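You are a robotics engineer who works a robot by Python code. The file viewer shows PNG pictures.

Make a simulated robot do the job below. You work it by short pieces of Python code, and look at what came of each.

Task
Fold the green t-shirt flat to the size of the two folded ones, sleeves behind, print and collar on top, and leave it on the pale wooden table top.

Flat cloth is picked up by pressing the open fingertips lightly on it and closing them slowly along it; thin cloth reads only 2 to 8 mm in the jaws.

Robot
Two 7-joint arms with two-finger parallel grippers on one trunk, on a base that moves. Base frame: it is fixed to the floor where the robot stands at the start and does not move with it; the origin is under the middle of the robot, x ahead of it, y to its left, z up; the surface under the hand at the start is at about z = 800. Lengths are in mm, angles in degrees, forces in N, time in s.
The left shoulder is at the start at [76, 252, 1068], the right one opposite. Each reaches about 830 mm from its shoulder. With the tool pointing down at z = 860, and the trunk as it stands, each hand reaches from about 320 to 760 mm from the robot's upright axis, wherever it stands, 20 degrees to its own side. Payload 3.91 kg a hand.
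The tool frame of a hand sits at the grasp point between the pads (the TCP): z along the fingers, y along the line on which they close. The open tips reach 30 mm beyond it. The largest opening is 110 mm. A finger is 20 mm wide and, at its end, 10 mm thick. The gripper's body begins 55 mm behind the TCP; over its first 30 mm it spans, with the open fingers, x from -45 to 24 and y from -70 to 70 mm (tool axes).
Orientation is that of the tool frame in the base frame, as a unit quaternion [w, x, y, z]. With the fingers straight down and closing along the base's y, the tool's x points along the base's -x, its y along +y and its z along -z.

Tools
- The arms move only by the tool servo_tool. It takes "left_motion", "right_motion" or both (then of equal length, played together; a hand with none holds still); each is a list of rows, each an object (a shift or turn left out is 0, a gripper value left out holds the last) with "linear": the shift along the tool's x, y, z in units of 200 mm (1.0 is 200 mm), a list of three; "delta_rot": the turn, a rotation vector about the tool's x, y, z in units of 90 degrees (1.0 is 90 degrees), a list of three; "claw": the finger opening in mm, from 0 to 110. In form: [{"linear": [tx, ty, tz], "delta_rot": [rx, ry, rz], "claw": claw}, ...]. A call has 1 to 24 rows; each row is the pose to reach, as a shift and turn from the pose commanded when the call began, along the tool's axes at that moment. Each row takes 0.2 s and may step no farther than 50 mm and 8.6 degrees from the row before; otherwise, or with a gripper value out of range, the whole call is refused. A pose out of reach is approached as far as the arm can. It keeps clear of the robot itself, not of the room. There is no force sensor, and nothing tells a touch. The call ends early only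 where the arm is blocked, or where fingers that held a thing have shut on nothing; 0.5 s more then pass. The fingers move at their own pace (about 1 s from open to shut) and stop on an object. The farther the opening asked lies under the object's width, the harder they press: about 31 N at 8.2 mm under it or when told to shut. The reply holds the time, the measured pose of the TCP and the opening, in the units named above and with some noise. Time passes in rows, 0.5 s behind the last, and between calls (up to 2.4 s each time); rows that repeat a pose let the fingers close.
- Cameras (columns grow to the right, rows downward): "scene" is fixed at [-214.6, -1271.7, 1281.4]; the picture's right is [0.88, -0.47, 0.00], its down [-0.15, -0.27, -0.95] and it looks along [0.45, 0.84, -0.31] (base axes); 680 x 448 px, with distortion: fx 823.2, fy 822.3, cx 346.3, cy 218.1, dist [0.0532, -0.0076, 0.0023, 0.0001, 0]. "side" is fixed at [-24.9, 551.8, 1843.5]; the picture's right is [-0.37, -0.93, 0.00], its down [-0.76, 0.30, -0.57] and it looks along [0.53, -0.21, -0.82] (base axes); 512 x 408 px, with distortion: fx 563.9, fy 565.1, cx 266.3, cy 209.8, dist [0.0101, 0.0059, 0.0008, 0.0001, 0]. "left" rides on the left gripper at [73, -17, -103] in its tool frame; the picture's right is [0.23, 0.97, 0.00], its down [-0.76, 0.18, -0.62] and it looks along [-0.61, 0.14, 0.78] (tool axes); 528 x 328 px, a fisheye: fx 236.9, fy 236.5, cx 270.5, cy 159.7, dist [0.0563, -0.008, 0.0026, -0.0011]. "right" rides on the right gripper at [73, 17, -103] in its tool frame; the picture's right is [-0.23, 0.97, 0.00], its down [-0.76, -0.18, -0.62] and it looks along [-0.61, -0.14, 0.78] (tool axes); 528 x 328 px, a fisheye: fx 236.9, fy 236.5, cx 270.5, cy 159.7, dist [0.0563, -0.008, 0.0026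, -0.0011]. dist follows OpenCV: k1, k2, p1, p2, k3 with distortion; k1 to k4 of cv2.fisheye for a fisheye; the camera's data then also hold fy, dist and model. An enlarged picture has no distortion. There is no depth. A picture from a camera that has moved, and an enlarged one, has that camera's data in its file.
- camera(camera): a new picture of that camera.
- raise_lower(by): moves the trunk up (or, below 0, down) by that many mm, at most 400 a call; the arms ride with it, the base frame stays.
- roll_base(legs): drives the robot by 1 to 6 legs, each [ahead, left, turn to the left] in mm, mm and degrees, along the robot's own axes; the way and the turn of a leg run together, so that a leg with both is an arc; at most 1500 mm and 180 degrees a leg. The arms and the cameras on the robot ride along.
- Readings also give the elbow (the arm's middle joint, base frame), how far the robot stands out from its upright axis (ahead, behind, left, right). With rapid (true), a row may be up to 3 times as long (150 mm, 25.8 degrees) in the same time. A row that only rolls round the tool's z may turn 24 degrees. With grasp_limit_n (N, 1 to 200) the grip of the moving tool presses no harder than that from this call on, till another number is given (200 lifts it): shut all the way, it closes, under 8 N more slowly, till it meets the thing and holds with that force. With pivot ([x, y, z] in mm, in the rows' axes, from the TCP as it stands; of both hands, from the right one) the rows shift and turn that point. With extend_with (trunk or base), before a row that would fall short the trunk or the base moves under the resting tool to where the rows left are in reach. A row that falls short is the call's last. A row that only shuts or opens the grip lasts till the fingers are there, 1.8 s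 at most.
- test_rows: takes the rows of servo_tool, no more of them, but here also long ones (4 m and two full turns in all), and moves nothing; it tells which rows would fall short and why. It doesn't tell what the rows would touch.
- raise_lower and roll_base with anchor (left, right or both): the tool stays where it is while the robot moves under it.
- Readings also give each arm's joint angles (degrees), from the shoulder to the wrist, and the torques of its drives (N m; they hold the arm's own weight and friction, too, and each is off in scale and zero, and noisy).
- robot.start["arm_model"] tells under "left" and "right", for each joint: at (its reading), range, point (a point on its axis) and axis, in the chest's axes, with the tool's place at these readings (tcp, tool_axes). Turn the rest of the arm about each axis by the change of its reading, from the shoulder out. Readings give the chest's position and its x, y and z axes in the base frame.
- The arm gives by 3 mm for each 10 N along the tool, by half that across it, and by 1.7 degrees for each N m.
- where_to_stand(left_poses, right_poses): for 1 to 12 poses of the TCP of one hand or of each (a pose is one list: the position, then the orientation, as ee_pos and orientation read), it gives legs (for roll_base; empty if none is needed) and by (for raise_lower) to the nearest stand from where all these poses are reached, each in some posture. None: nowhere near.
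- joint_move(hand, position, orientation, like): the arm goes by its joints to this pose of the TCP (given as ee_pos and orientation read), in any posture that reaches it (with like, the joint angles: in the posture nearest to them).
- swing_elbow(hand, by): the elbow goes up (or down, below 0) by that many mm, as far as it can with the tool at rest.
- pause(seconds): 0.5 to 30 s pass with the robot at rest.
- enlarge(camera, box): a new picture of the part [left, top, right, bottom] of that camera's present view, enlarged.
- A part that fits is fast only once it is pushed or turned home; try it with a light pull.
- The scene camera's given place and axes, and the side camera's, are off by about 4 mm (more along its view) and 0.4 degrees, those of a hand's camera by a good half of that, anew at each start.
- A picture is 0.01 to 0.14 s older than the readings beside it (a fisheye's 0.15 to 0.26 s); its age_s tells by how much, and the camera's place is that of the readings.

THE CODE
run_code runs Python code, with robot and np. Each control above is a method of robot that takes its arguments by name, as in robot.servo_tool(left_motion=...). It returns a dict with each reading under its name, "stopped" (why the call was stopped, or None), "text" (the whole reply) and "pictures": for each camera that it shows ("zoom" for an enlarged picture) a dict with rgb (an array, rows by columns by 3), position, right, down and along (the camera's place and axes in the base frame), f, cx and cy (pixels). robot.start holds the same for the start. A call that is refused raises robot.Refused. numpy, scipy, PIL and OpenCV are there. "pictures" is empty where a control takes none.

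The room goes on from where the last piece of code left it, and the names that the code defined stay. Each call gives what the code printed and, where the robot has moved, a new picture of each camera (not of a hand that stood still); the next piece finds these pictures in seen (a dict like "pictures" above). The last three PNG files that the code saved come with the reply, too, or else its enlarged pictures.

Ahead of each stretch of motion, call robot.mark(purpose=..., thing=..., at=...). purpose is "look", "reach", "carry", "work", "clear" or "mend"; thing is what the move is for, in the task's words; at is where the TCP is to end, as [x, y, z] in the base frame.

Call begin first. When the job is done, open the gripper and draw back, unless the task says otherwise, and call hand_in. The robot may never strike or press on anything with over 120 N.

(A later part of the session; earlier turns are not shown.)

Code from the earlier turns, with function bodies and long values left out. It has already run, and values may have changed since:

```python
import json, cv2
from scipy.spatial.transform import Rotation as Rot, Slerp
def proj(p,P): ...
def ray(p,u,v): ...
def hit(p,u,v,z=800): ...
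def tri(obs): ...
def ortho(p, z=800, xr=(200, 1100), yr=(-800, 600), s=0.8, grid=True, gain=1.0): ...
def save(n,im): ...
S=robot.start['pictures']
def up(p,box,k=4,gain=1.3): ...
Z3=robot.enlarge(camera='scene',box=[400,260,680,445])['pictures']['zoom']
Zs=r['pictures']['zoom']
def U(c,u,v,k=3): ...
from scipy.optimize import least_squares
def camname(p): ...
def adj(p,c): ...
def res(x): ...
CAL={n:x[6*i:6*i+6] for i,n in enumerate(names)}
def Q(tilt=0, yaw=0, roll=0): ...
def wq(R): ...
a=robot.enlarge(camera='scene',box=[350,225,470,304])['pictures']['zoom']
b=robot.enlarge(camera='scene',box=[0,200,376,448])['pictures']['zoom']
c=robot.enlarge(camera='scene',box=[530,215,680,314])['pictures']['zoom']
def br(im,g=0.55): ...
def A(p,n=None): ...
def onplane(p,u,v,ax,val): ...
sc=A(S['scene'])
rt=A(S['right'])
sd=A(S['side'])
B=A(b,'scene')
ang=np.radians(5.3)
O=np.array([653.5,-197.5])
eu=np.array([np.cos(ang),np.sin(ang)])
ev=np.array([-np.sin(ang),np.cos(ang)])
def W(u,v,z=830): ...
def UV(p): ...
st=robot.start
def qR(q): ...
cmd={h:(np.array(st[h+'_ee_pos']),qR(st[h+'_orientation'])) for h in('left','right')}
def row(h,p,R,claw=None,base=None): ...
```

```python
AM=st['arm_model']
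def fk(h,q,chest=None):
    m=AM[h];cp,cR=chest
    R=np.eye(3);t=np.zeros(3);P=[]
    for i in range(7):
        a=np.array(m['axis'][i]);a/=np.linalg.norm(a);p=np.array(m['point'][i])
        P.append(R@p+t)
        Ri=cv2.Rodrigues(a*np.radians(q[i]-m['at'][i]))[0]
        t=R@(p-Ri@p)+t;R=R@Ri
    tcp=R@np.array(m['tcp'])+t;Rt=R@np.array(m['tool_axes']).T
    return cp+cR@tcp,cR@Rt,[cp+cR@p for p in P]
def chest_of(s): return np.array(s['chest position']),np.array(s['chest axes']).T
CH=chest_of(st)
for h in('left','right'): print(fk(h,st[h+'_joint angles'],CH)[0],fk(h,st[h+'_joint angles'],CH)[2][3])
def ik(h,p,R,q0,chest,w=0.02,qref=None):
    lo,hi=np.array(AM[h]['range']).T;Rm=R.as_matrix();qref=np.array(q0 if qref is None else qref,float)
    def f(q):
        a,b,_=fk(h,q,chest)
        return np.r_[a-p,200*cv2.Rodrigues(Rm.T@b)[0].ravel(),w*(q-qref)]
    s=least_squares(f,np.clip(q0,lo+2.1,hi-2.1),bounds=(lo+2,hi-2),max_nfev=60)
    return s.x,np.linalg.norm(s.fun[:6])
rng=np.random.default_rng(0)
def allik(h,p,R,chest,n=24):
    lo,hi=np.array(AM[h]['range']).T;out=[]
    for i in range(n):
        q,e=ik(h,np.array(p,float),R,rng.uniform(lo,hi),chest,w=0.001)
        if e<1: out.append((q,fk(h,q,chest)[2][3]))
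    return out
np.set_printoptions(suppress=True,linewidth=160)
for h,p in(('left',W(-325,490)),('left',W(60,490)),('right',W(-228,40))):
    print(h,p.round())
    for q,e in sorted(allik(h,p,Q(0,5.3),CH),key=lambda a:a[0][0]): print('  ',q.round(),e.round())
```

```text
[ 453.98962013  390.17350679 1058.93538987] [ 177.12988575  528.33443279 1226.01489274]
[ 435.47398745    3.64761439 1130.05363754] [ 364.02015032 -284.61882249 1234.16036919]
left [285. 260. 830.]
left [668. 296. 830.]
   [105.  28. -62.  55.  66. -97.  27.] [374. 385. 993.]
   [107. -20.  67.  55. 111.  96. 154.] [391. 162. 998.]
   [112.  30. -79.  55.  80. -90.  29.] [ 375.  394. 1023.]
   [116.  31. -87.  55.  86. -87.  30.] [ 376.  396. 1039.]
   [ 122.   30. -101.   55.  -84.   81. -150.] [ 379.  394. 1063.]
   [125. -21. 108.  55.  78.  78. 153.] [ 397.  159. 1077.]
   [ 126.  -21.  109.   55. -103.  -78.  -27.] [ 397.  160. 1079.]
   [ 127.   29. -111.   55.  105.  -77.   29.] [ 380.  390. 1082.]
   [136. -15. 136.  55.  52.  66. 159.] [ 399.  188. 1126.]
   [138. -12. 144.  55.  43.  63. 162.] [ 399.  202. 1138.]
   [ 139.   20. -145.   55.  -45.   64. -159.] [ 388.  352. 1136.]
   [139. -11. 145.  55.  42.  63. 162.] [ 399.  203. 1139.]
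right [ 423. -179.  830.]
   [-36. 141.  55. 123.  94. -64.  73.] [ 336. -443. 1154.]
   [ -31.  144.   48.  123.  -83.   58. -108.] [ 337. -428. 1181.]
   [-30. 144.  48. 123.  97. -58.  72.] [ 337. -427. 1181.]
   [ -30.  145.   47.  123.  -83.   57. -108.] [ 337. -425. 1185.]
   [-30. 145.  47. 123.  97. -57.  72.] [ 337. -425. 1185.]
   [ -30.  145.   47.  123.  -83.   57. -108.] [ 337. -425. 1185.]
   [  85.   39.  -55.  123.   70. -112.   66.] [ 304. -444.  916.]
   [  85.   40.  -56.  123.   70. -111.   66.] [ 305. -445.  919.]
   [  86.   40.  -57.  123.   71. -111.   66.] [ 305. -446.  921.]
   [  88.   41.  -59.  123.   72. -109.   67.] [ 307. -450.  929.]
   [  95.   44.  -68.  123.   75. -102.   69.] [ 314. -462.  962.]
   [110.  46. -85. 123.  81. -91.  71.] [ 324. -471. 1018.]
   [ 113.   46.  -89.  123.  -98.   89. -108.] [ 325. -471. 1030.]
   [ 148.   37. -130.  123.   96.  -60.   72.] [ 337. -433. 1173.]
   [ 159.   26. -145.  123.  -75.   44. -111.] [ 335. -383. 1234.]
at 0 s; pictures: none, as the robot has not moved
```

```python
robot.mark(purpose='reach',thing='near sleeve and hem of the green t-shirt',at=[270,280,830])
s=robot.raise_lower(by=70)
print(s['text'])
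CH=chest_of(s)
print(fk('left',s['left_joint angles'],CH)[2][1])
for h,p in(('left',W(-340,512)),('left',W(-340,512,930)),('right',W(-228,40))):
    print(h,p.round())
    for q,e in sorted(allik(h,p,Q(0,5.3),CH),key=lambda a:a[0][0]): print('  ',q.round(),e.round())
```

```text
t: 1.4
left_ee_pos: [454.5, 390.1, 1128.1]
left_orientation: [0.003, -0.002, 1.0, -0.002]
left_opening: 109.9
left_joint angles: [4.5, 126.8, 30.3, 101.6, 123.6, -85.8, 27.4]
left_joint torques: [11.65, 9.29, 8.09, -3.9, -0.03, -0.06, 0.09]
left_elbow: [168.0, 509.1, 1322.0]
right_ee_pos: [435.4, 3.7, 1198.7]
right_orientation: [0.003, 0.004, 1.0, 0.001]
right_opening: 109.9
right_joint angles: [134.8, 7.2, -67.7, 84.0, 106.6, -115.2, 84.5]
right_joint torques: [23.37, 1.31, 11.04, -1.46, 0.01, -0.31, -0.03]
right_elbow: [378.1, -265.9, 1250.0]
trunk travel left (down, up): [-401.0, 114.0]
robot x, y, heading: [-1.1, -1.9, -0.2]
stands out: [500.0, 290.0, 590.0, 330.0]
chest position: [46.6, 0.4, 1145.4]
chest axes: [[0.8923, -0.0001, -0.4515], [0.0, 1.0, -0.0002], [0.4515, 0.0001, 0.8923]]
[  64.446   252.398  1136.3196]
left [268. 281. 830.]
left [268. 281. 930.]
right [ 423. -179.  830.]
   [ -64.  138.   69.  118. -101.   71. -108.] [ 330. -455. 1123.]
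   [ -55.  141.   58.  118.  -97.   63. -107.] [ 339. -440. 1161.]
   [ -52.  143.   54.  118.  -95.   60. -106.] [ 342. -433. 1175.]
   [-51. 143.  53. 118.  85. -59.  74.] [ 343. -431. 1179.]
   [ -50.  144.   52.  118.  -94.   58. -106.] [ 344. -428. 1184.]
   [ -49.  144.   51.  118.  -94.   57. -106.] [ 345. -426. 1187.]
   [  77.   41.  -64.  118. -117.  101. -118.] [ 280. -449.  974.]
   [  79.   41.  -66.  118.   64. -100.   63.] [ 283. -451.  982.]
   [  81.   42.  -69.  118. -115.   98. -117.] [ 287. -454.  991.]
   [  90.   44.  -79.  118. -111.   91. -114.] [ 299. -461. 1023.]
   [105.  44. -97. 118.  75. -80.  70.] [ 317. -463. 1079.]
   [ 112.   43. -106.  118.   78.  -75.   71.] [ 325. -459. 1106.]
   [ 127.   38. -124.  118.  -96.   62. -107.] [ 341. -437. 1169.]
   [ 139.   29. -140.  118.   91.  -47.   74.] [ 352. -394. 1229.]
at 1 s; pictures: scene, right, left, side
```

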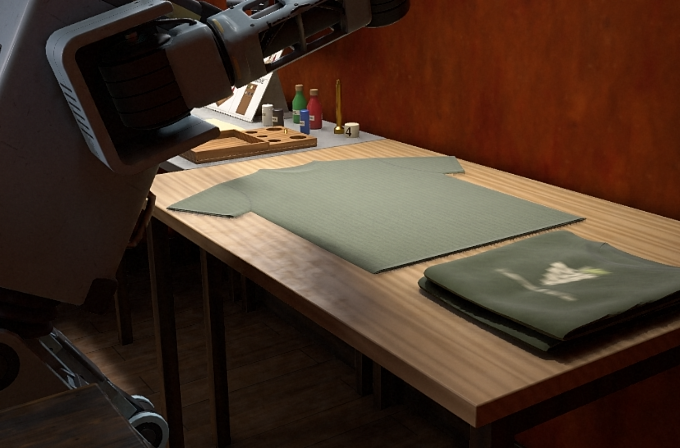

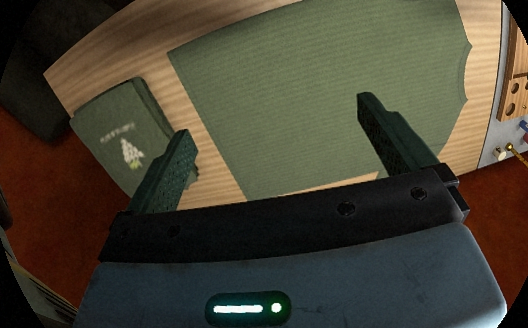

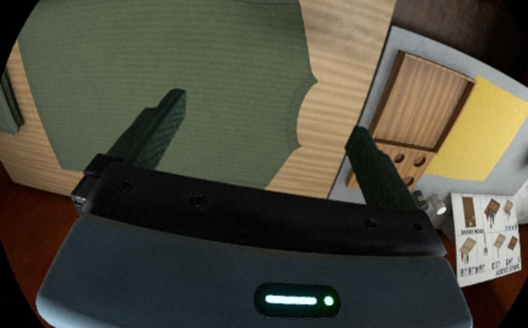

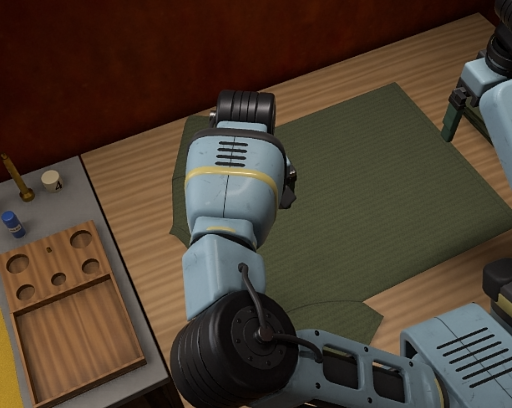

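```python
S1=dict(seen)
w=robot.where_to_stand(left_poses=[list(W(-340,512))+wq(Q(0,5.3)),list(W(-330,512,930))+wq(Q(0,5.3))],right_poses=[list(W(-228,40))+wq(Q(0,5.3))]);print(w['text'])
for y in (-300,-500,-700,-900):
  for x_ in (100,400,700):
    w=robot.where_to_stand(left_poses=[[x_,y+250,900]+wq(Q(0,0))],right_poses=[[x_,y-250,900]+wq(Q(0,0))]);print(x_,y,w['legs'],w['by'])
b=robot.enlarge(camera='scene',box=[0,290,240,448])['pictures']['zoom'];save('b.png',br(b['rgb'],0.45))
save('a.png',br(up(S1['right'],[0,0,528,328],k=2,gain=1),0.45))
save('c.png',ortho(A(S1['scene'],'scene'),z=802,gain=1.3))
```

```text
legs: []
by: 100.0
100 -300 [[-75.0, 0.0, 0.0]] 100.0
400 -300 [] 0.0
700 -300 [[225.0, -150.0, 0.0]] 0.0
100 -500 [[0.0, -75.0, 0.0], [0.0, 0.0, -30.0]] 100.0
400 -500 [[75.0, -75.0, 0.0]] 0.0
700 -500 [[225.0, -150.0, 0.0]] 0.0
100 -700 None None
400 -700 [[150.0, -300.0, 0.0]] 100.0
700 -700 None None
100 -900 None None
400 -900 None None
700 -900 [[1050.0, -1125.0, 0.0]] 0.0
at 1 s; pictures: scene, side, b.png, a.png, c.png
```

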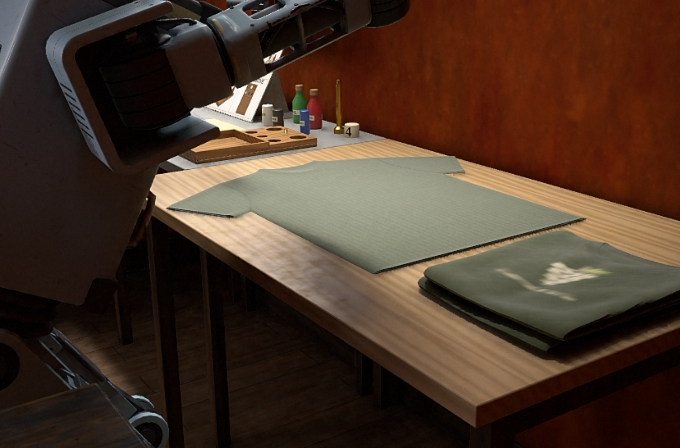

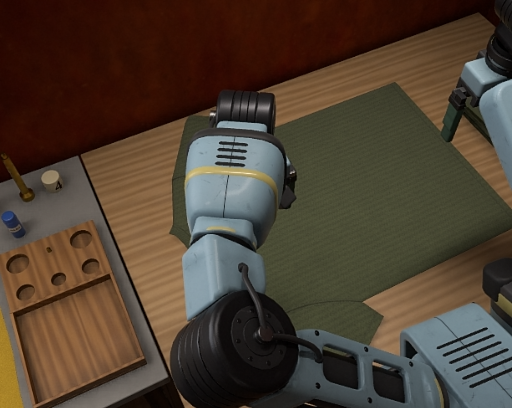

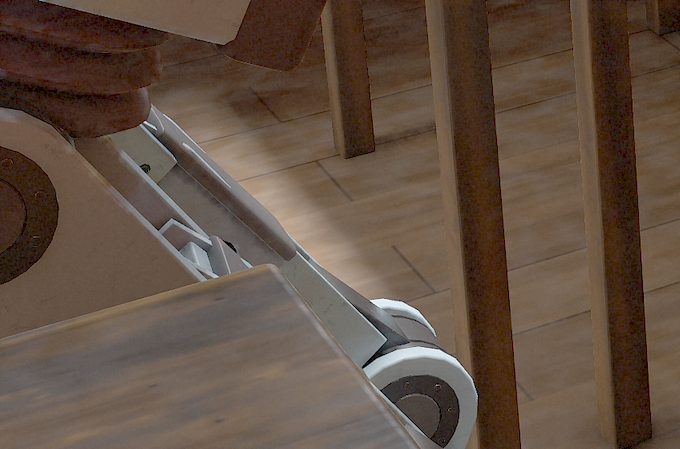

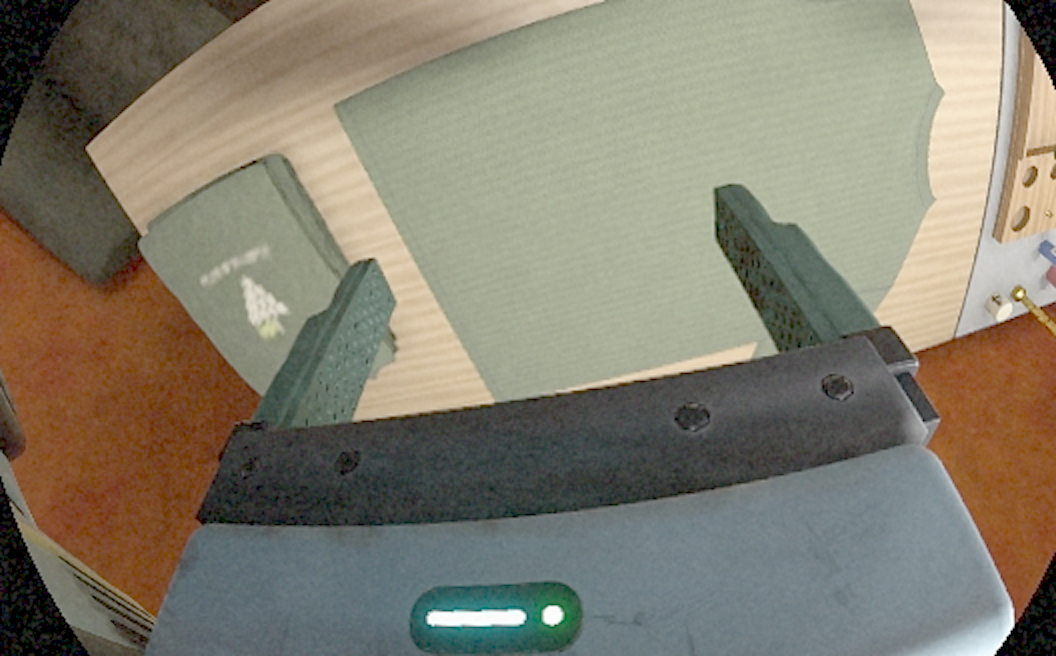

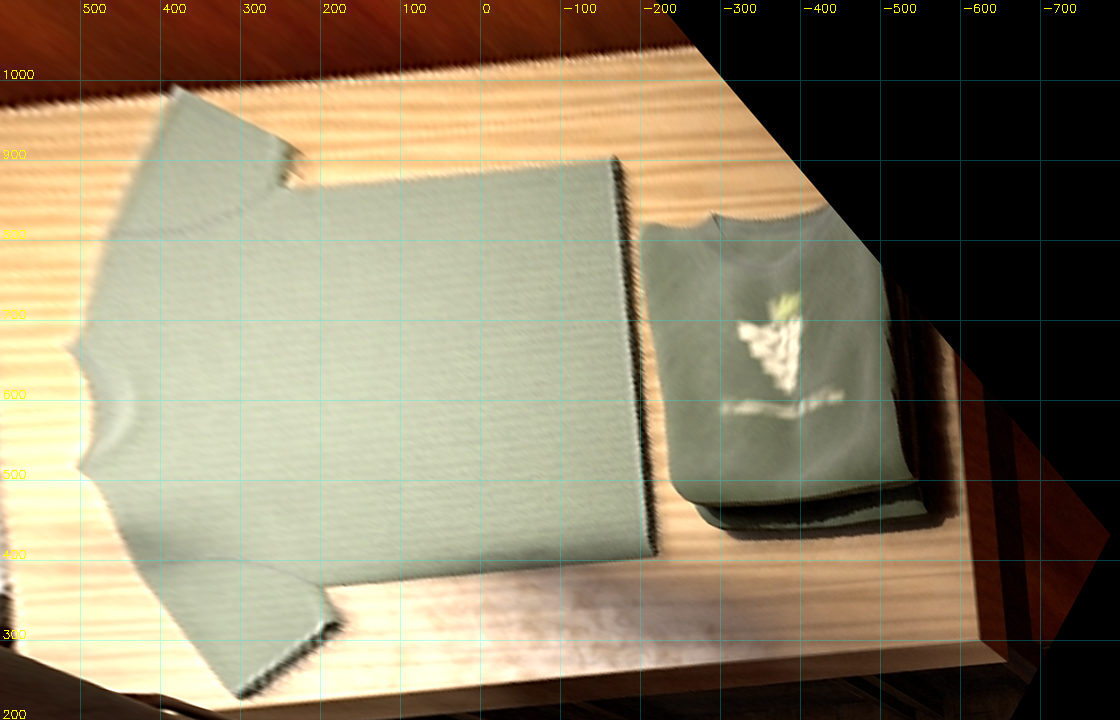

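```python
robot.mark(purpose='reach',thing='near sleeve and hem of the green t-shirt',at=[270,280,830])
s=robot.roll_base(legs=[[-60,20,5.5]])
print(s['text'])
CH=chest_of(s)
for h,p in(('left',W(-340,512)),('left',W(-335,512,920))):
    print(h,p.round())
    for q,e in sorted(allik(h,p,Q(0,5.3),CH,n=30),key=lambda a:a[0][0]): print('  ',q.round(),e.round())
```

```text
t: 3.0
left_ee_pos: [355.7, 447.3, 1128.5]
left_orientation: [0.003, -0.048, 0.999, -0.002]
left_opening: 109.9
left_joint angles: [4.6, 126.7, 30.4, 101.6, 123.6, -85.9, 27.5]
left_joint torques: [11.12, 9.85, 7.94, -3.87, -0.05, -0.06, 0.08]
left_elbow: [59.0, 540.1, 1321.9]
right_ee_pos: [373.7, 60.7, 1199.4]
right_orientation: [0.003, -0.043, 0.999, 0.001]
right_opening: 109.9
right_joint angles: [134.8, 7.2, -67.7, 83.9, 106.5, -115.2, 84.4]
right_joint torques: [22.76, 1.99, 11.2, -1.56, -0.02, -0.22, -0.05]
right_elbow: [340.2, -213.1, 1249.9]
trunk travel left (down, up): [-400.0, 115.0]
robot x, y, heading: [-61.4, 18.0, 5.3]
stands out: [500.0, 290.0, 590.0, 330.0]
chest position: [-13.8, 20.8, 1145.6]
chest axes: [[0.8882, 0.0837, -0.4517], [-0.0937, 0.9956, 0.0003], [0.4498, 0.042, 0.8921]]
left [268. 281. 830.]
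   [-54. 127.  54. 133.  74. -66.  82.] [ 176.  544. 1153.]
   [-44. 133.  42. 133.  75. -57.  85.] [ 193.  525. 1194.]
   [ -40.  137.   36.  133. -104.   52.  -94.] [ 202.  510. 1216.]
   [-39. 138.  35. 133.  77. -51.  87.] [ 204.  507. 1220.]
   [-39. 138.  35. 133.  77. -50.  87.] [ 204.  507. 1221.]
   [ -34.  144.   28.  133. -102.   43.  -91.] [ 217.  480. 1250.]
   [-33. 145.  27. 133.  78. -42.  90.] [ 218.  477. 1254.]
   [-33. 145.  27. 133.  78. -42.  90.] [ 219.  476. 1254.]
   [  51.   45.  -39.  133.   55. -112.   61.] [ 83. 508. 922.]
   [  54.   48.  -43.  133.   57. -109.   63.] [ 88. 516. 934.]
   [  54.   48.  -43.  133.   57. -109.   63.] [ 88. 517. 934.]
   [  69.   55.  -61.  133. -117.   98. -111.] [110. 544. 990.]
   [  77.   57.  -70.  133. -115.   93. -108.] [ 119.  552. 1014.]
   [  79.   57.  -73.  133. -114.   92. -108.] [ 122.  553. 1020.]
   [103.  58. -99. 133.  70. -80.  77.] [ 147.  558. 1084.]
   [ 115.   56. -113.  133.   72.  -73.   80.] [ 162.  554. 1119.]
   [ 118.   56. -116.  133. -108.   72. -100.] [ 165.  552. 1126.]
   [ 137.   46. -140.  133.   76.  -55.   85.] [ 196.  520. 1202.]
left [273. 281. 920.]
   [-31. 128.  48. 137.  92. -65.  77.] [ 158.  538. 1238.]
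   [-22. 136.  36. 137.  96. -55.  77.] [ 163.  512. 1284.]
   [ -15.  145.   26.  137.  -79.   43. -106.] [ 168.  472. 1329.]
   [-15. 145.  26. 137. 101. -43.  74.] [ 168.  472. 1329.]
   [-15. 145.  26. 137. 101. -43.  74.] [ 168.  472. 1329.]
   [  74.   51.  -47.  137. -103.  113. -107.] [136. 534. 997.]
   [  74.   51.  -47.  137.   77. -113.   73.] [136. 535. 999.]
   [  74.   51.  -47.  137.   77. -113.   73.] [136. 535. 999.]
   [  75.   52.  -49.  137.   77. -112.   73.] [ 136.  537. 1003.]
   [  88.   57.  -63.  137. -100.  103. -105.] [ 140.  553. 1048.]
   [  94.   58.  -71.  137.  -98.   98. -104.] [ 142.  558. 1069.]
   [ 96.  59. -73. 137.  82. -97.  76.] [ 142.  559. 1076.]
   [110.  60. -89. 137.  85. -89.  77.] [ 146.  563. 1116.]
   [ 131.   58. -112.  137.   88.  -78.   77.] [ 152.  558. 1176.]
   [ 159.   44. -145.  137.  -84.   54. -104.] [ 163.  509. 1287.]
at 3 s; pictures: scene, right, left, side
```

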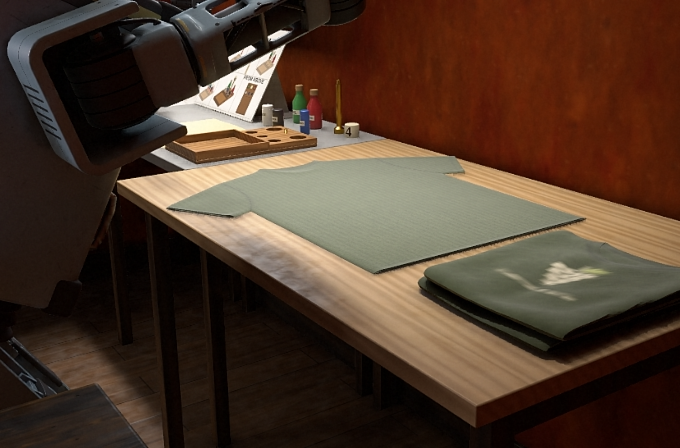

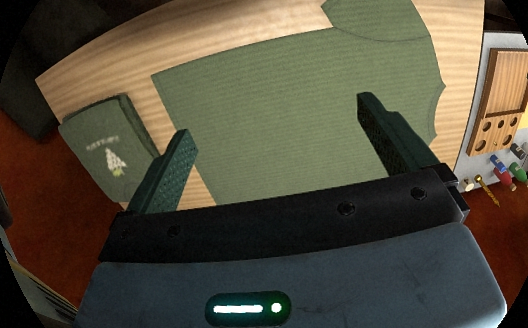

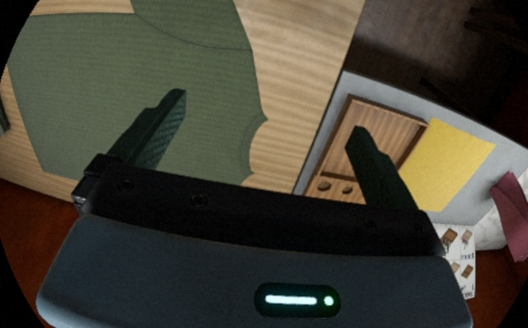

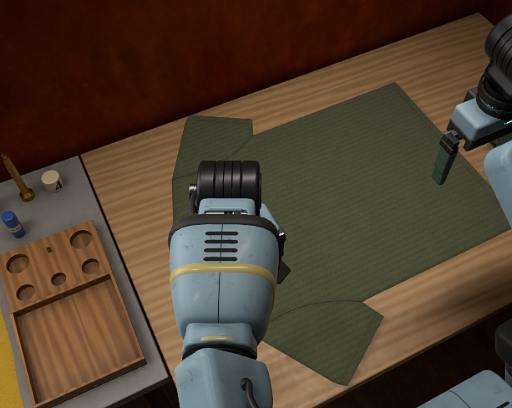

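```python
S2=dict(seen)
pl=W(-335,512,930)
qL,e=ik('left',pl,Q(0,5.3),[105,59,-85,135,85,-90,77],CH,w=0.01);print(qL.round(),e)
for a_ in np.linspace(0,1,7):
    p_,R_,P_=fk('left',(1-a_)*np.array(s['left_joint angles'])+a_*qL,CH);print(p_.round(),R_[:,2].round(2),P_[3].round())
robot.mark(purpose='reach',thing='near sleeve of the green t-shirt',at=pl.tolist())
s=robot.joint_move(hand='left',position=pl.tolist(),orientation=wq(Q(0,5.3)),like=qL.tolist())
print(s['text'])
```

```text
[107.  60. -82. 137.  86. -93.  77.] 0.00011748467852287278
[ 356.  447. 1129.] [ 0.01 -0.   -1.  ] [  60.  540. 1322.]
[ 299.  514. 1093.] [ 0.   -0.02 -1.  ] [  -5.  574. 1282.]
[ 264.  523. 1033.] [-0.02 -0.11 -0.99] [ -37.  596. 1220.]
[257. 483. 976.] [-0.04 -0.18 -0.98] [ -30.  607. 1154.]
[267. 413. 941.] [-0.07 -0.21 -0.98] [  12.  604. 1105.]
[275. 338. 929.] [-0.07 -0.14 -0.99] [  77.  589. 1087.]
[273. 281. 930.] [-0. -0. -1.] [ 145.  562. 1106.]
t: 7.3
left_ee_pos: [272.3, 281.5, 930.0]
left_orientation: [-0.001, -0.045, 0.999, 0.0]
left_opening: 109.9
left_joint angles: [104.3, 59.3, -79.4, 136.5, 85.5, -94.5, 76.3]
left_joint torques: [11.13, 1.84, 8.15, 0.54, -0.1, -0.01, -0.03]
left_elbow: [145.0, 561.0, 1099.1]
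right_ee_pos: [372.9, 61.1, 1200.2]
right_orientation: [0.003, -0.043, 0.999, 0.001]
right_opening: 109.9
right_joint angles: [135.0, 7.2, -67.6, 83.8, 106.6, -115.3, 84.4]
right_joint torques: [23.23, 1.14, 10.65, -1.33, -0.06, -0.2, 0.0]
right_elbow: [340.2, -213.1, 1249.9]
trunk travel left (down, up): [-400.0, 115.0]
robot x, y, heading: [-61.7, 18.1, 5.3]
stands out: [480.0, 290.0, 590.0, 330.0]
chest position: [-14.6, 21.1, 1144.8]
chest axes: [[0.888, 0.0837, -0.4521], [-0.0938, 0.9956, 0.0], [0.4501, 0.0424, 0.892]]
at 7 s; pictures: scene, left, side
```

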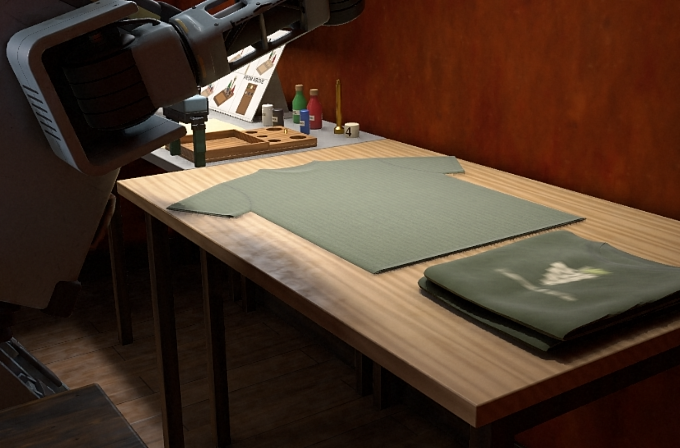

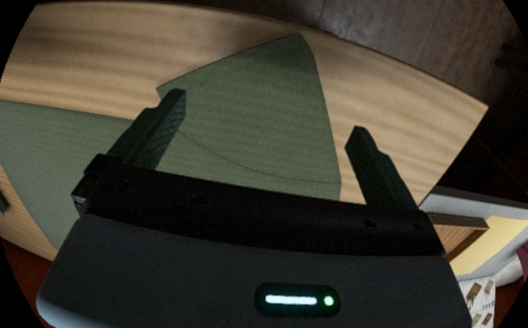

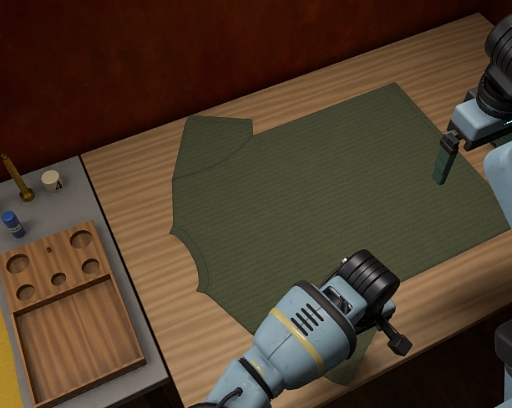

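```python
S3=dict(seen)
def ouv(p,z=803,ur=(-420,420),vr=(-120,780),s=1.0,gain=1.3,step=50,marks=()):
    Wd=int((vr[1]-vr[0])*s);H=int((ur[1]-ur[0])*s)
    vv,uu=np.meshgrid(vr[1]-np.arange(Wd)/s,ur[1]-np.arange(H)/s)
    P=np.concatenate([O+uu[...,None]*eu+vv[...,None]*ev,np.full(uu.shape+(1,),z)],-1)
    uv=proj(p,P).astype(np.float32)
    im=cv2.remap(np.ascontiguousarray(p['rgb']),uv[...,0],uv[...,1],cv2.INTER_CUBIC)
    im=np.clip(im.astype(float)*gain,0,255).astype(np.uint8);o=im.copy()
    us=range(int(np.ceil(ur[0]/step))*step,ur[1],step);vs=range(int(np.ceil(vr[0]/step))*step,vr[1],step)
    for u in us: cv2.line(o,(0,int((ur[1]-u)*s)),(Wd,int((ur[1]-u)*s)),(0,255,255),1)
    for v in vs: cv2.line(o,(int((vr[1]-v)*s),0),(int((vr[1]-v)*s),H),(0,255,255),1)
    im=cv2.addWeighted(im,0.85,o,0.15,0)
    for u in us: cv2.putText(im,str(u),(2,int((ur[1]-u)*s)-2),0,0.4,(255,255,0),1)
    for v in vs: cv2.putText(im,str(v),(int((vr[1]-v)*s)+2,12),0,0.4,(255,255,0),1)
    for u,v in marks: cv2.circle(im,(int((vr[1]-v)*s),int((ur[1]-u)*s)),3,(255,0,0),-1)
    return im
save('a.png',ouv(A(S3['side'],'side'),gain=1.6))
save('b.png',ouv(S3['left'],ur=(-420,-150),vr=(350,720),s=2.5,gain=1.5))
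save('c.png',ouv(S2['right'],gain=1.2))
# table height from the left camera's two views of the same corners
print(tri([(S3['left'],156,88),(S2['right'],322,7)]))
```

```text
(array([328.93091522, 167.27265781, 795.18052603]), [np.float64(5.089994176862573), np.float64(5.089994176862594)])
at 7 s; pictures: a.png, b.png, c.png
```

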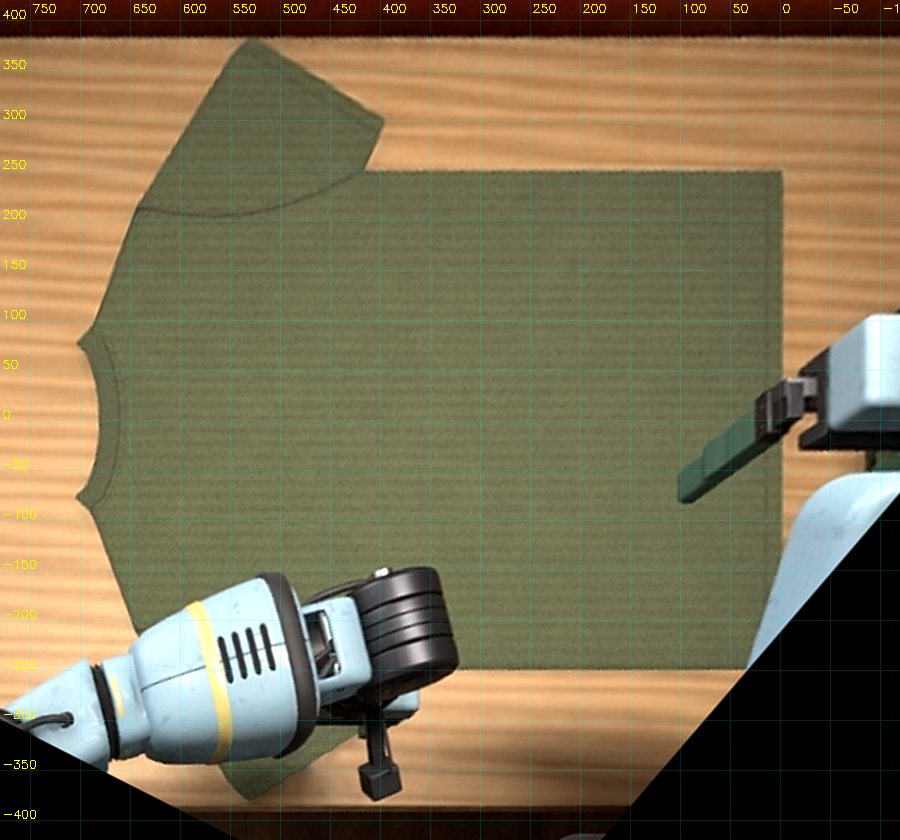

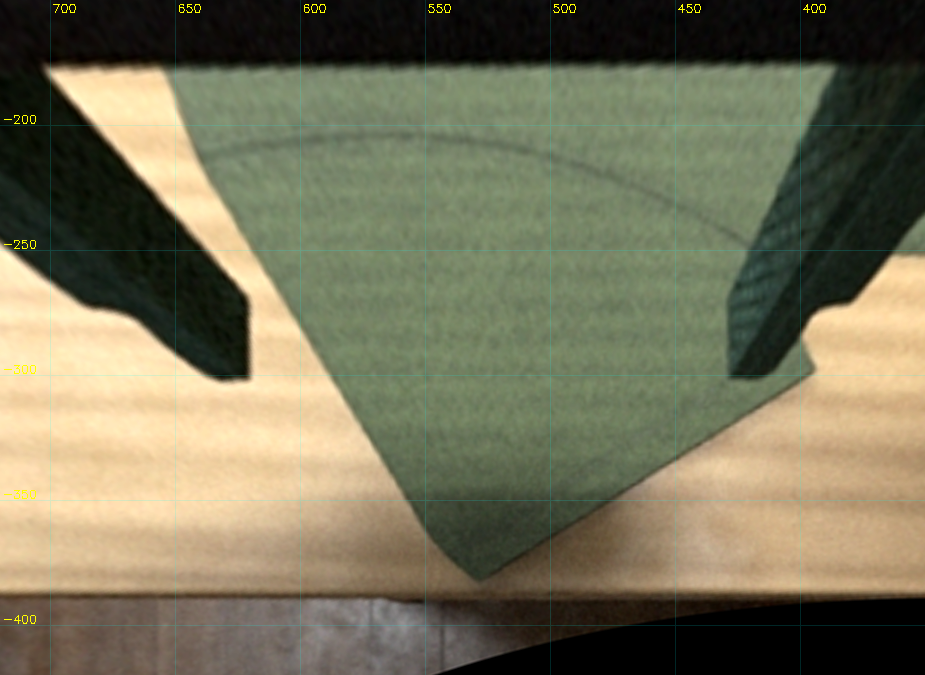

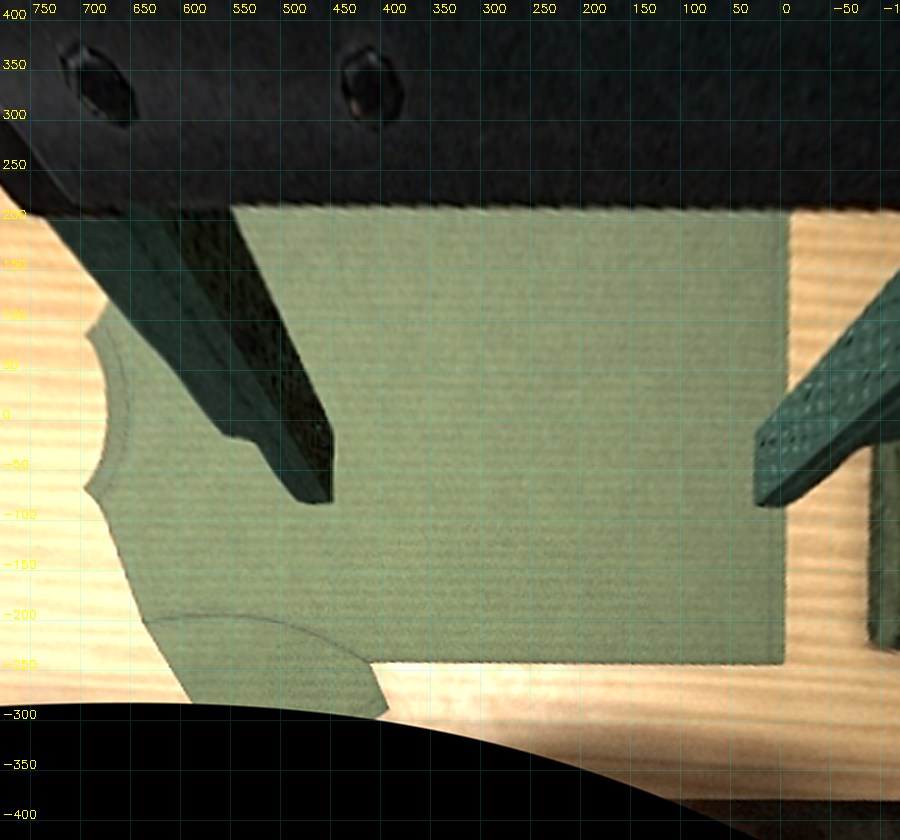

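```python
def sync(s,hands=('left','right')):
    for h in hands: cmd[h]=(np.array(s[h+'_ee_pos']),qR(s[h+'_orientation']))
def brief(s):
    print('t',s['t'],'stopped',s['stopped'],'base',s['robot x, y, heading'],'chest',s['chest position'])
    for h in('left','right'):
        p=np.array(s[h+'_ee_pos']);print(h,p,'uv',UV(p).round(1),'err',(p-cmd[h][0]).round(1),'rot',np.degrees((qR(s[h+'_orientation'])*cmd[h][1].inv()).as_rotvec()).round(1),'open',s[h+'_opening'],'q',np.round(s[h+'_joint angles']),'tq',s[h+'_joint torques'])
def rows_for(paths):
    return {h+'_motion':[row(h,*w) for w in P] for h,P in paths.items()}
def chk(paths):
    for h,P in paths.items():
        pp=[cmd[h]]+[(np.asarray(w[0]),w[1]) for w in P]
        print(h,len(P),'max step',max(np.linalg.norm(a[0]-b[0]) for a,b in zip(pp,pp[1:])).round(1),max(np.degrees((a[1].inv()*b[1]).magnitude()) for a,b in zip(pp,pp[1:])).round(1))
def test(paths):
    chk(paths);t=robot.test_rows(**rows_for(paths));print(t['text']);return t
def go(paths,**kw):
    global s
    s=robot.servo_tool(**rows_for(paths),**kw)
    for h,P in paths.items(): cmd[h]=(np.asarray(P[-1][0],float),P[-1][1])
    brief(s)
    if s['stopped'] or 'short' in s['text']: print(s['text'])
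    return s
def ease(n,k=0.6):
    t=np.arange(1,n+1)/n;return (1-k)*t+k*(3*t**2-2*t**3)
def bez(ctrl,t):
    c=[np.asarray(p,float) for p in ctrl]
    while len(c)>1: c=[(1-t)*a+t*b for a,b in zip(c,c[1:])]
    return c[0]
def seg(h,ctrl,R1,n,c0=None,c1=None,start=None,k=0.6):
    p0,R0=start or cmd[h];sl=Slerp([0,1],Rot.concatenate([R0,R1]))
    C=[p0]+list(ctrl);tt=np.linspace(0,1,200);PP=np.array([bez(C,t) for t in tt]);L=np.r_[0,np.cumsum(np.linalg.norm(np.diff(PP,axis=0),axis=1))]+1e-6*tt
    out=[]
    for a in ease(n,k):
        a=min(a,1.0);t=np.interp(a*L[-1],L,tt)
        out.append((bez(C,t),sl(a),None if c1 is None else (c1 if c0 is None else c0+(c1-c0)*a)))
    return out
sync(s)
R0=Q(0,5.3)
gL=W(-340,515,848);gR=W(-232,38,848)
P={'left':seg('left',[gL+[0,0,40],gL],R0,12,c1=48),'right':seg('right',[gR+[0,0,170],gR],R0,12,c1=48)}
t=test(P)
if 'short' not in t['text']:
    robot.mark(purpose='reach',thing='near sleeve and hem corner of the green t-shirt',at=gL.tolist())
    go(P)
```

```text
left 12 max step 8.9 0.0
right 12 max step 47.9 0.1
every row is in reach
t 10.2 stopped None base [-61.7, 18.1, 5.3] chest [-14.6, 21.2, 1143.6]
left [267.8 283.8 848.4] uv [-339.6  514.9] err [ 0.4 -0.1  0.4] rot [ 0.  -0.  -0.1] open 48.3 q [ 95.  60. -86. 134.  72. -87.  75.] tq [10.6, 1.9, 7.59, 2.16, -0.16, 0.0, 0.06]
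right [ 418.6 -181.   847.5] uv [-232.4   38.1] err [-0.4  0.1 -0.5] rot [-0.2 -0.1 -0.1] open 47.9 q [109.  52. -98. 112.  80. -79.  62.] tq [19.65, 1.46, 11.71, 1.05, -0.14, -0.08, 0.02]
at 10 s; pictures: scene, right, left, side
```

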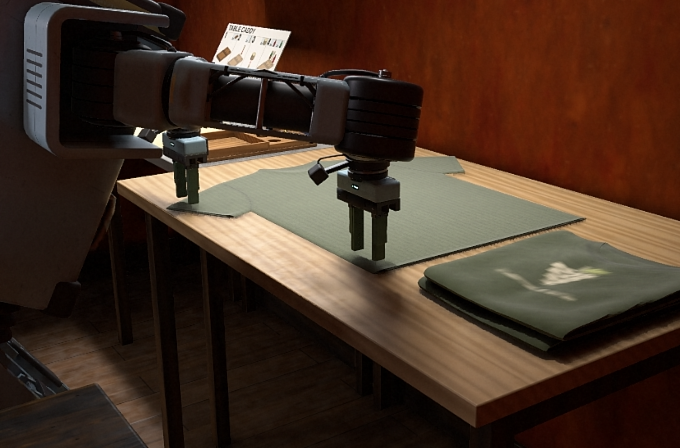

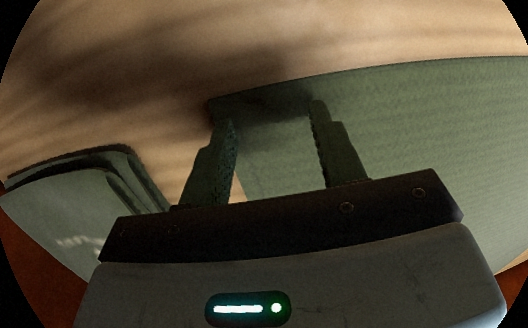

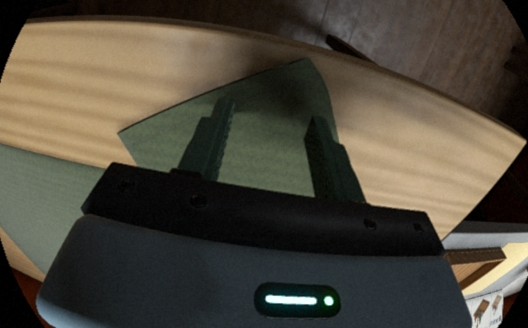

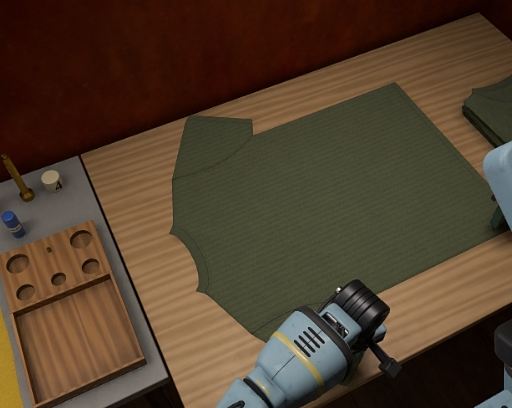

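```python
S4=dict(seen)
for z in range(790,812,3):
    print(z,[ (UV(hit(S3['left'],*a,z=z))-UV(hit(S4['left'],*b,z=z))).round(1) for a,b in (((156.5,88),(118.5,132.5)),((487.5,106),(526,141.5)),((298.5,33.5),(306.5,57.5)))],
      UV(hit(S4['right'],208,99.5,z)).round(1),UV(hit(S4['left'],118.5,132.5,z)).round(1))
za=robot.enlarge(camera='scene',box=[320,215,420,281])['pictures']['zoom'];save('a.png',br(za['rgb']))
zb=robot.enlarge(camera='scene',box=[150,170,250,236])['pictures']['zoom'];save('b.png',br(zb['rgb']))
save('c.png',ouv(S4['right'],z=801,ur=(-300,-130),vr=(-60,200),s=3,gain=2,step=20))
```

```text
790 [array([-5.6,  1.5]), array([ 0.6, -5.5]), array([-0.7, -1. ])] [-246.7   -6.4] [-286.1  387.8]
793 [array([-4.7,  0.7]), array([ 0.8, -3.5]), array([-0.4, -0.8])] [-247.8   -5.2] [-288.5  389.9]
796 [array([-3.8, -0. ]), array([ 1. , -1.4]), array([-0.2, -0.6])] [-248.9   -4.1] [-290.8  391.9]
799 [array([-2.9, -0.8]), array([1.2, 0.7]), array([ 0.1, -0.4])] [-250.    -2.9] [-293.2  394. ]
802 [array([-2. , -1.5]), array([1.4, 2.7]), array([ 0.4, -0.3])] [-251.1   -1.8] [-295.5  396.1]
805 [array([-1.1, -2.3]), array([1.6, 4.8]), array([ 0.7, -0.1])] [-252.2   -0.6] [-297.9  398.1]
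808 [array([-0.2, -3. ]), array([1.9, 6.8]), array([0.9, 0.1])] [-253.3    0.6] [-300.2  400.2]
811 [array([ 0.8, -3.8]), array([2.1, 8.9]), array([1.2, 0.3])] [-254.4    1.7] [-302.6  402.2]
at 10 s; pictures: a.png, b.png, c.png
```

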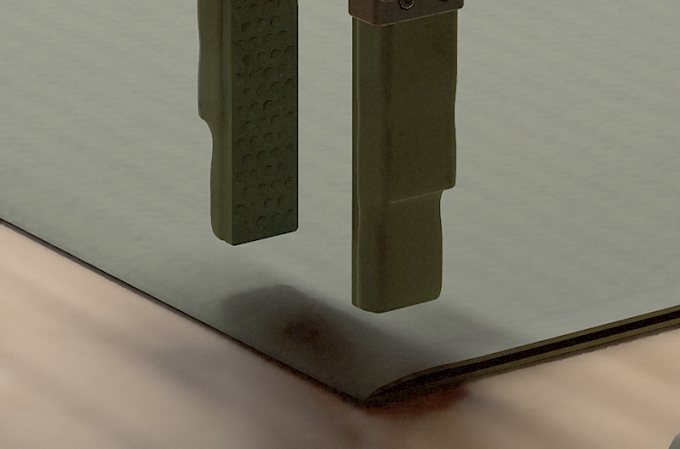

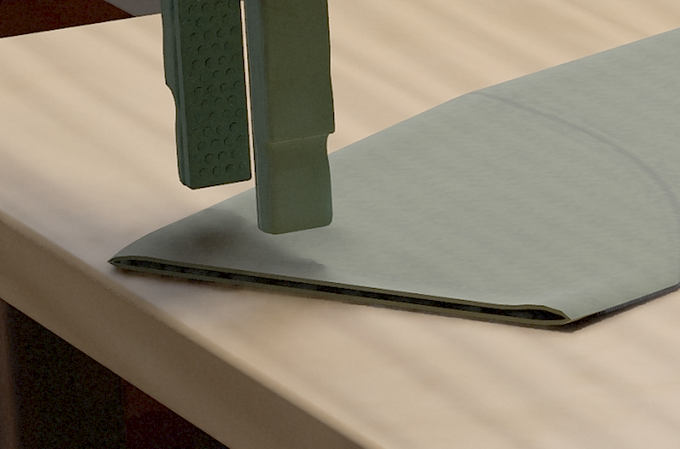

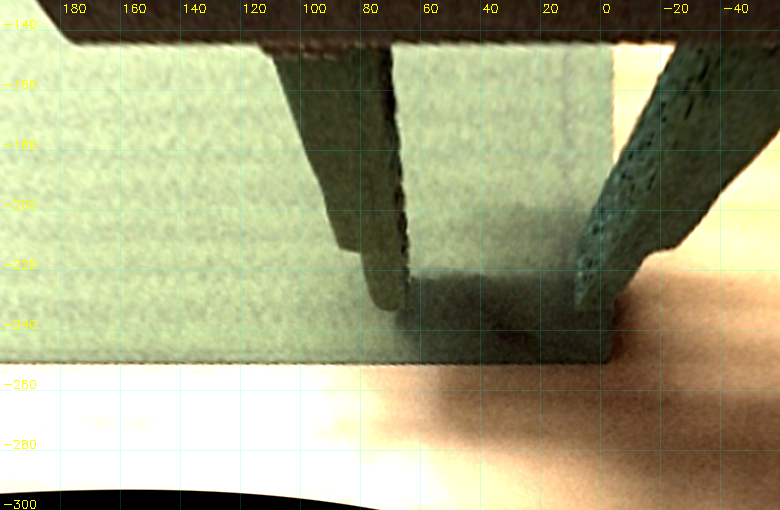

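```python
gL=W(-340,515,829.5);gR=W(-233,36,829.5)
P={'left':seg('left',[gL],R0,4,k=1),'right':seg('right',[gR],R0,4,k=1)}
robot.mark(purpose='reach',thing='near sleeve and hem corner of the green t-shirt',at=gL.tolist())
go(P)
def zs(box,n,cam='scene',g=0.55):
    z=robot.enlarge(camera=cam,box=box)['pictures']['zoom'];save(n,br(z['rgb'],g));return z
def zat(p,w,n,cam='scene',g=0.55):
    c=A(S[cam],cam);u,v=proj(c,np.asarray(p,float));H,Wd=S[cam]['rgb'].shape[:2];h=w*H/Wd
    u=np.clip(u,w/2,Wd-w/2);v=np.clip(v,h/2,H-h/2)
    return zs([int(u-w/2),int(v-h/2),int(u+w/2),int(v+h/2)],n,cam,g)
zat(gR-[0,0,15],100,'a.png');zat(gL-[0,0,15],100,'b.png');
```

```text
t 11.2 stopped None base [-61.7, 18.1, 5.3] chest [-15.3, 21.0, 1143.8]
left [268.  283.8 834.1] uv [-339.4  514.9] err [ 0.6 -0.1  4.6] rot [-0.2 -0.1 -0.1] open 48.3 q [ 93.  59. -86. 133.  69. -86.  74.] tq [7.69, 1.65, 5.02, 0.84, -0.36, 0.43, 0.02]
right [ 417.5 -183.2  831.3] uv [-233.7   36. ] err [-0.7 -0.   1.8] rot [-0.2 -0.2 -0.1] open 47.9 q [107.  51. -98. 112.  78. -78.  62.] tq [17.34, 0.4, 9.49, 0.78, -0.05, -0.09, 0.03]
at 11 s; pictures: scene, right, left, side, a.png, b.png
```

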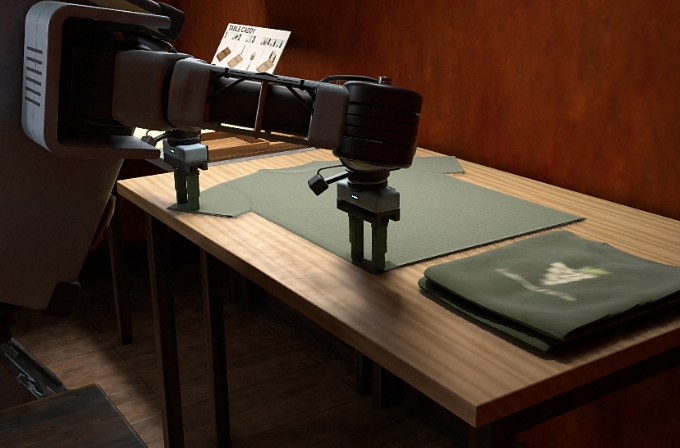

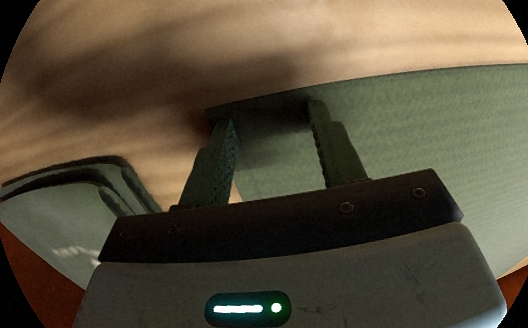

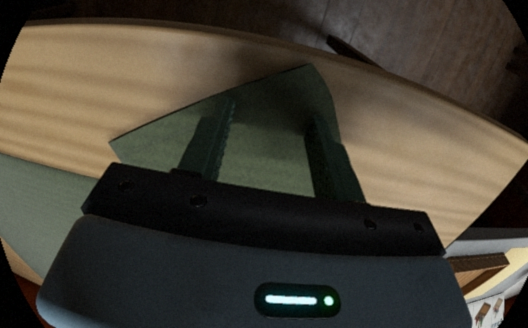

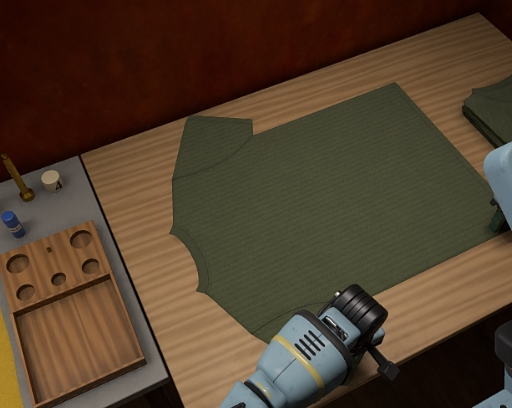

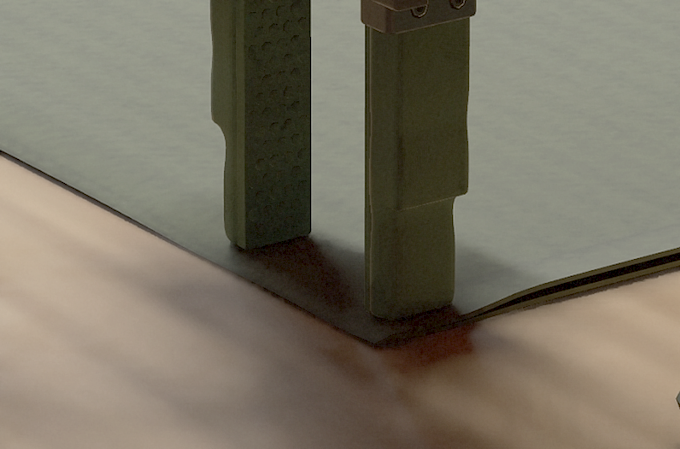

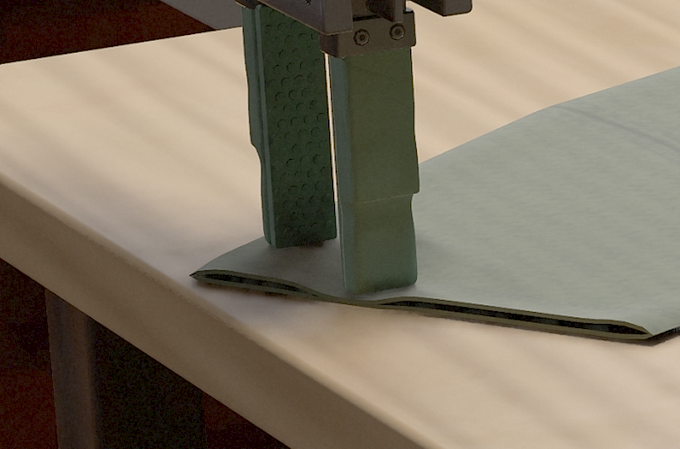

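```python
cl=[43,38,33,28,23,18,13,7,0,0,0]
P={'left':[(W(-340,515,831.5),R0,c) for c in cl],'right':[(W(-233,36+(48-max(c,6))/2,829.3),R0,c) for c in cl]}
robot.mark(purpose='work',thing='pinch the near side of the green t-shirt',at=P['left'][-1][0].tolist())
go(P)
zat(gR-[0,-20,15],120,'a.png');zat(gL-[0,0,15],120,'b.png');
```

```text
t 13.8 stopped None base [-61.7, 18.1, 5.3] chest [-15.0, 20.8, 1144.2]
left [268.4 282.7 834.3] uv [-339.1  513.7] err [ 1.  -1.2  2.8] rot [-0.2 -0.1  0.1] open 3.8 q [ 93.  59. -86. 133.  69. -86.  75.] tq [9.05, 2.73, 5.65, 1.38, 0.01, -0.11, 0.05]
right [ 416.3 -163.   831.4] uv [-233.    56.3] err [ 0.1 -0.7  2.1] rot [-0.1 -0.1  0.2] open 4.2 q [108.  48. -99. 111.  78. -78.  65.] tq [18.33, 1.03, 9.89, 1.49, 0.06, -0.04, -0.03]
at 14 s; pictures: scene, right, left, side, a.png, b.png
```

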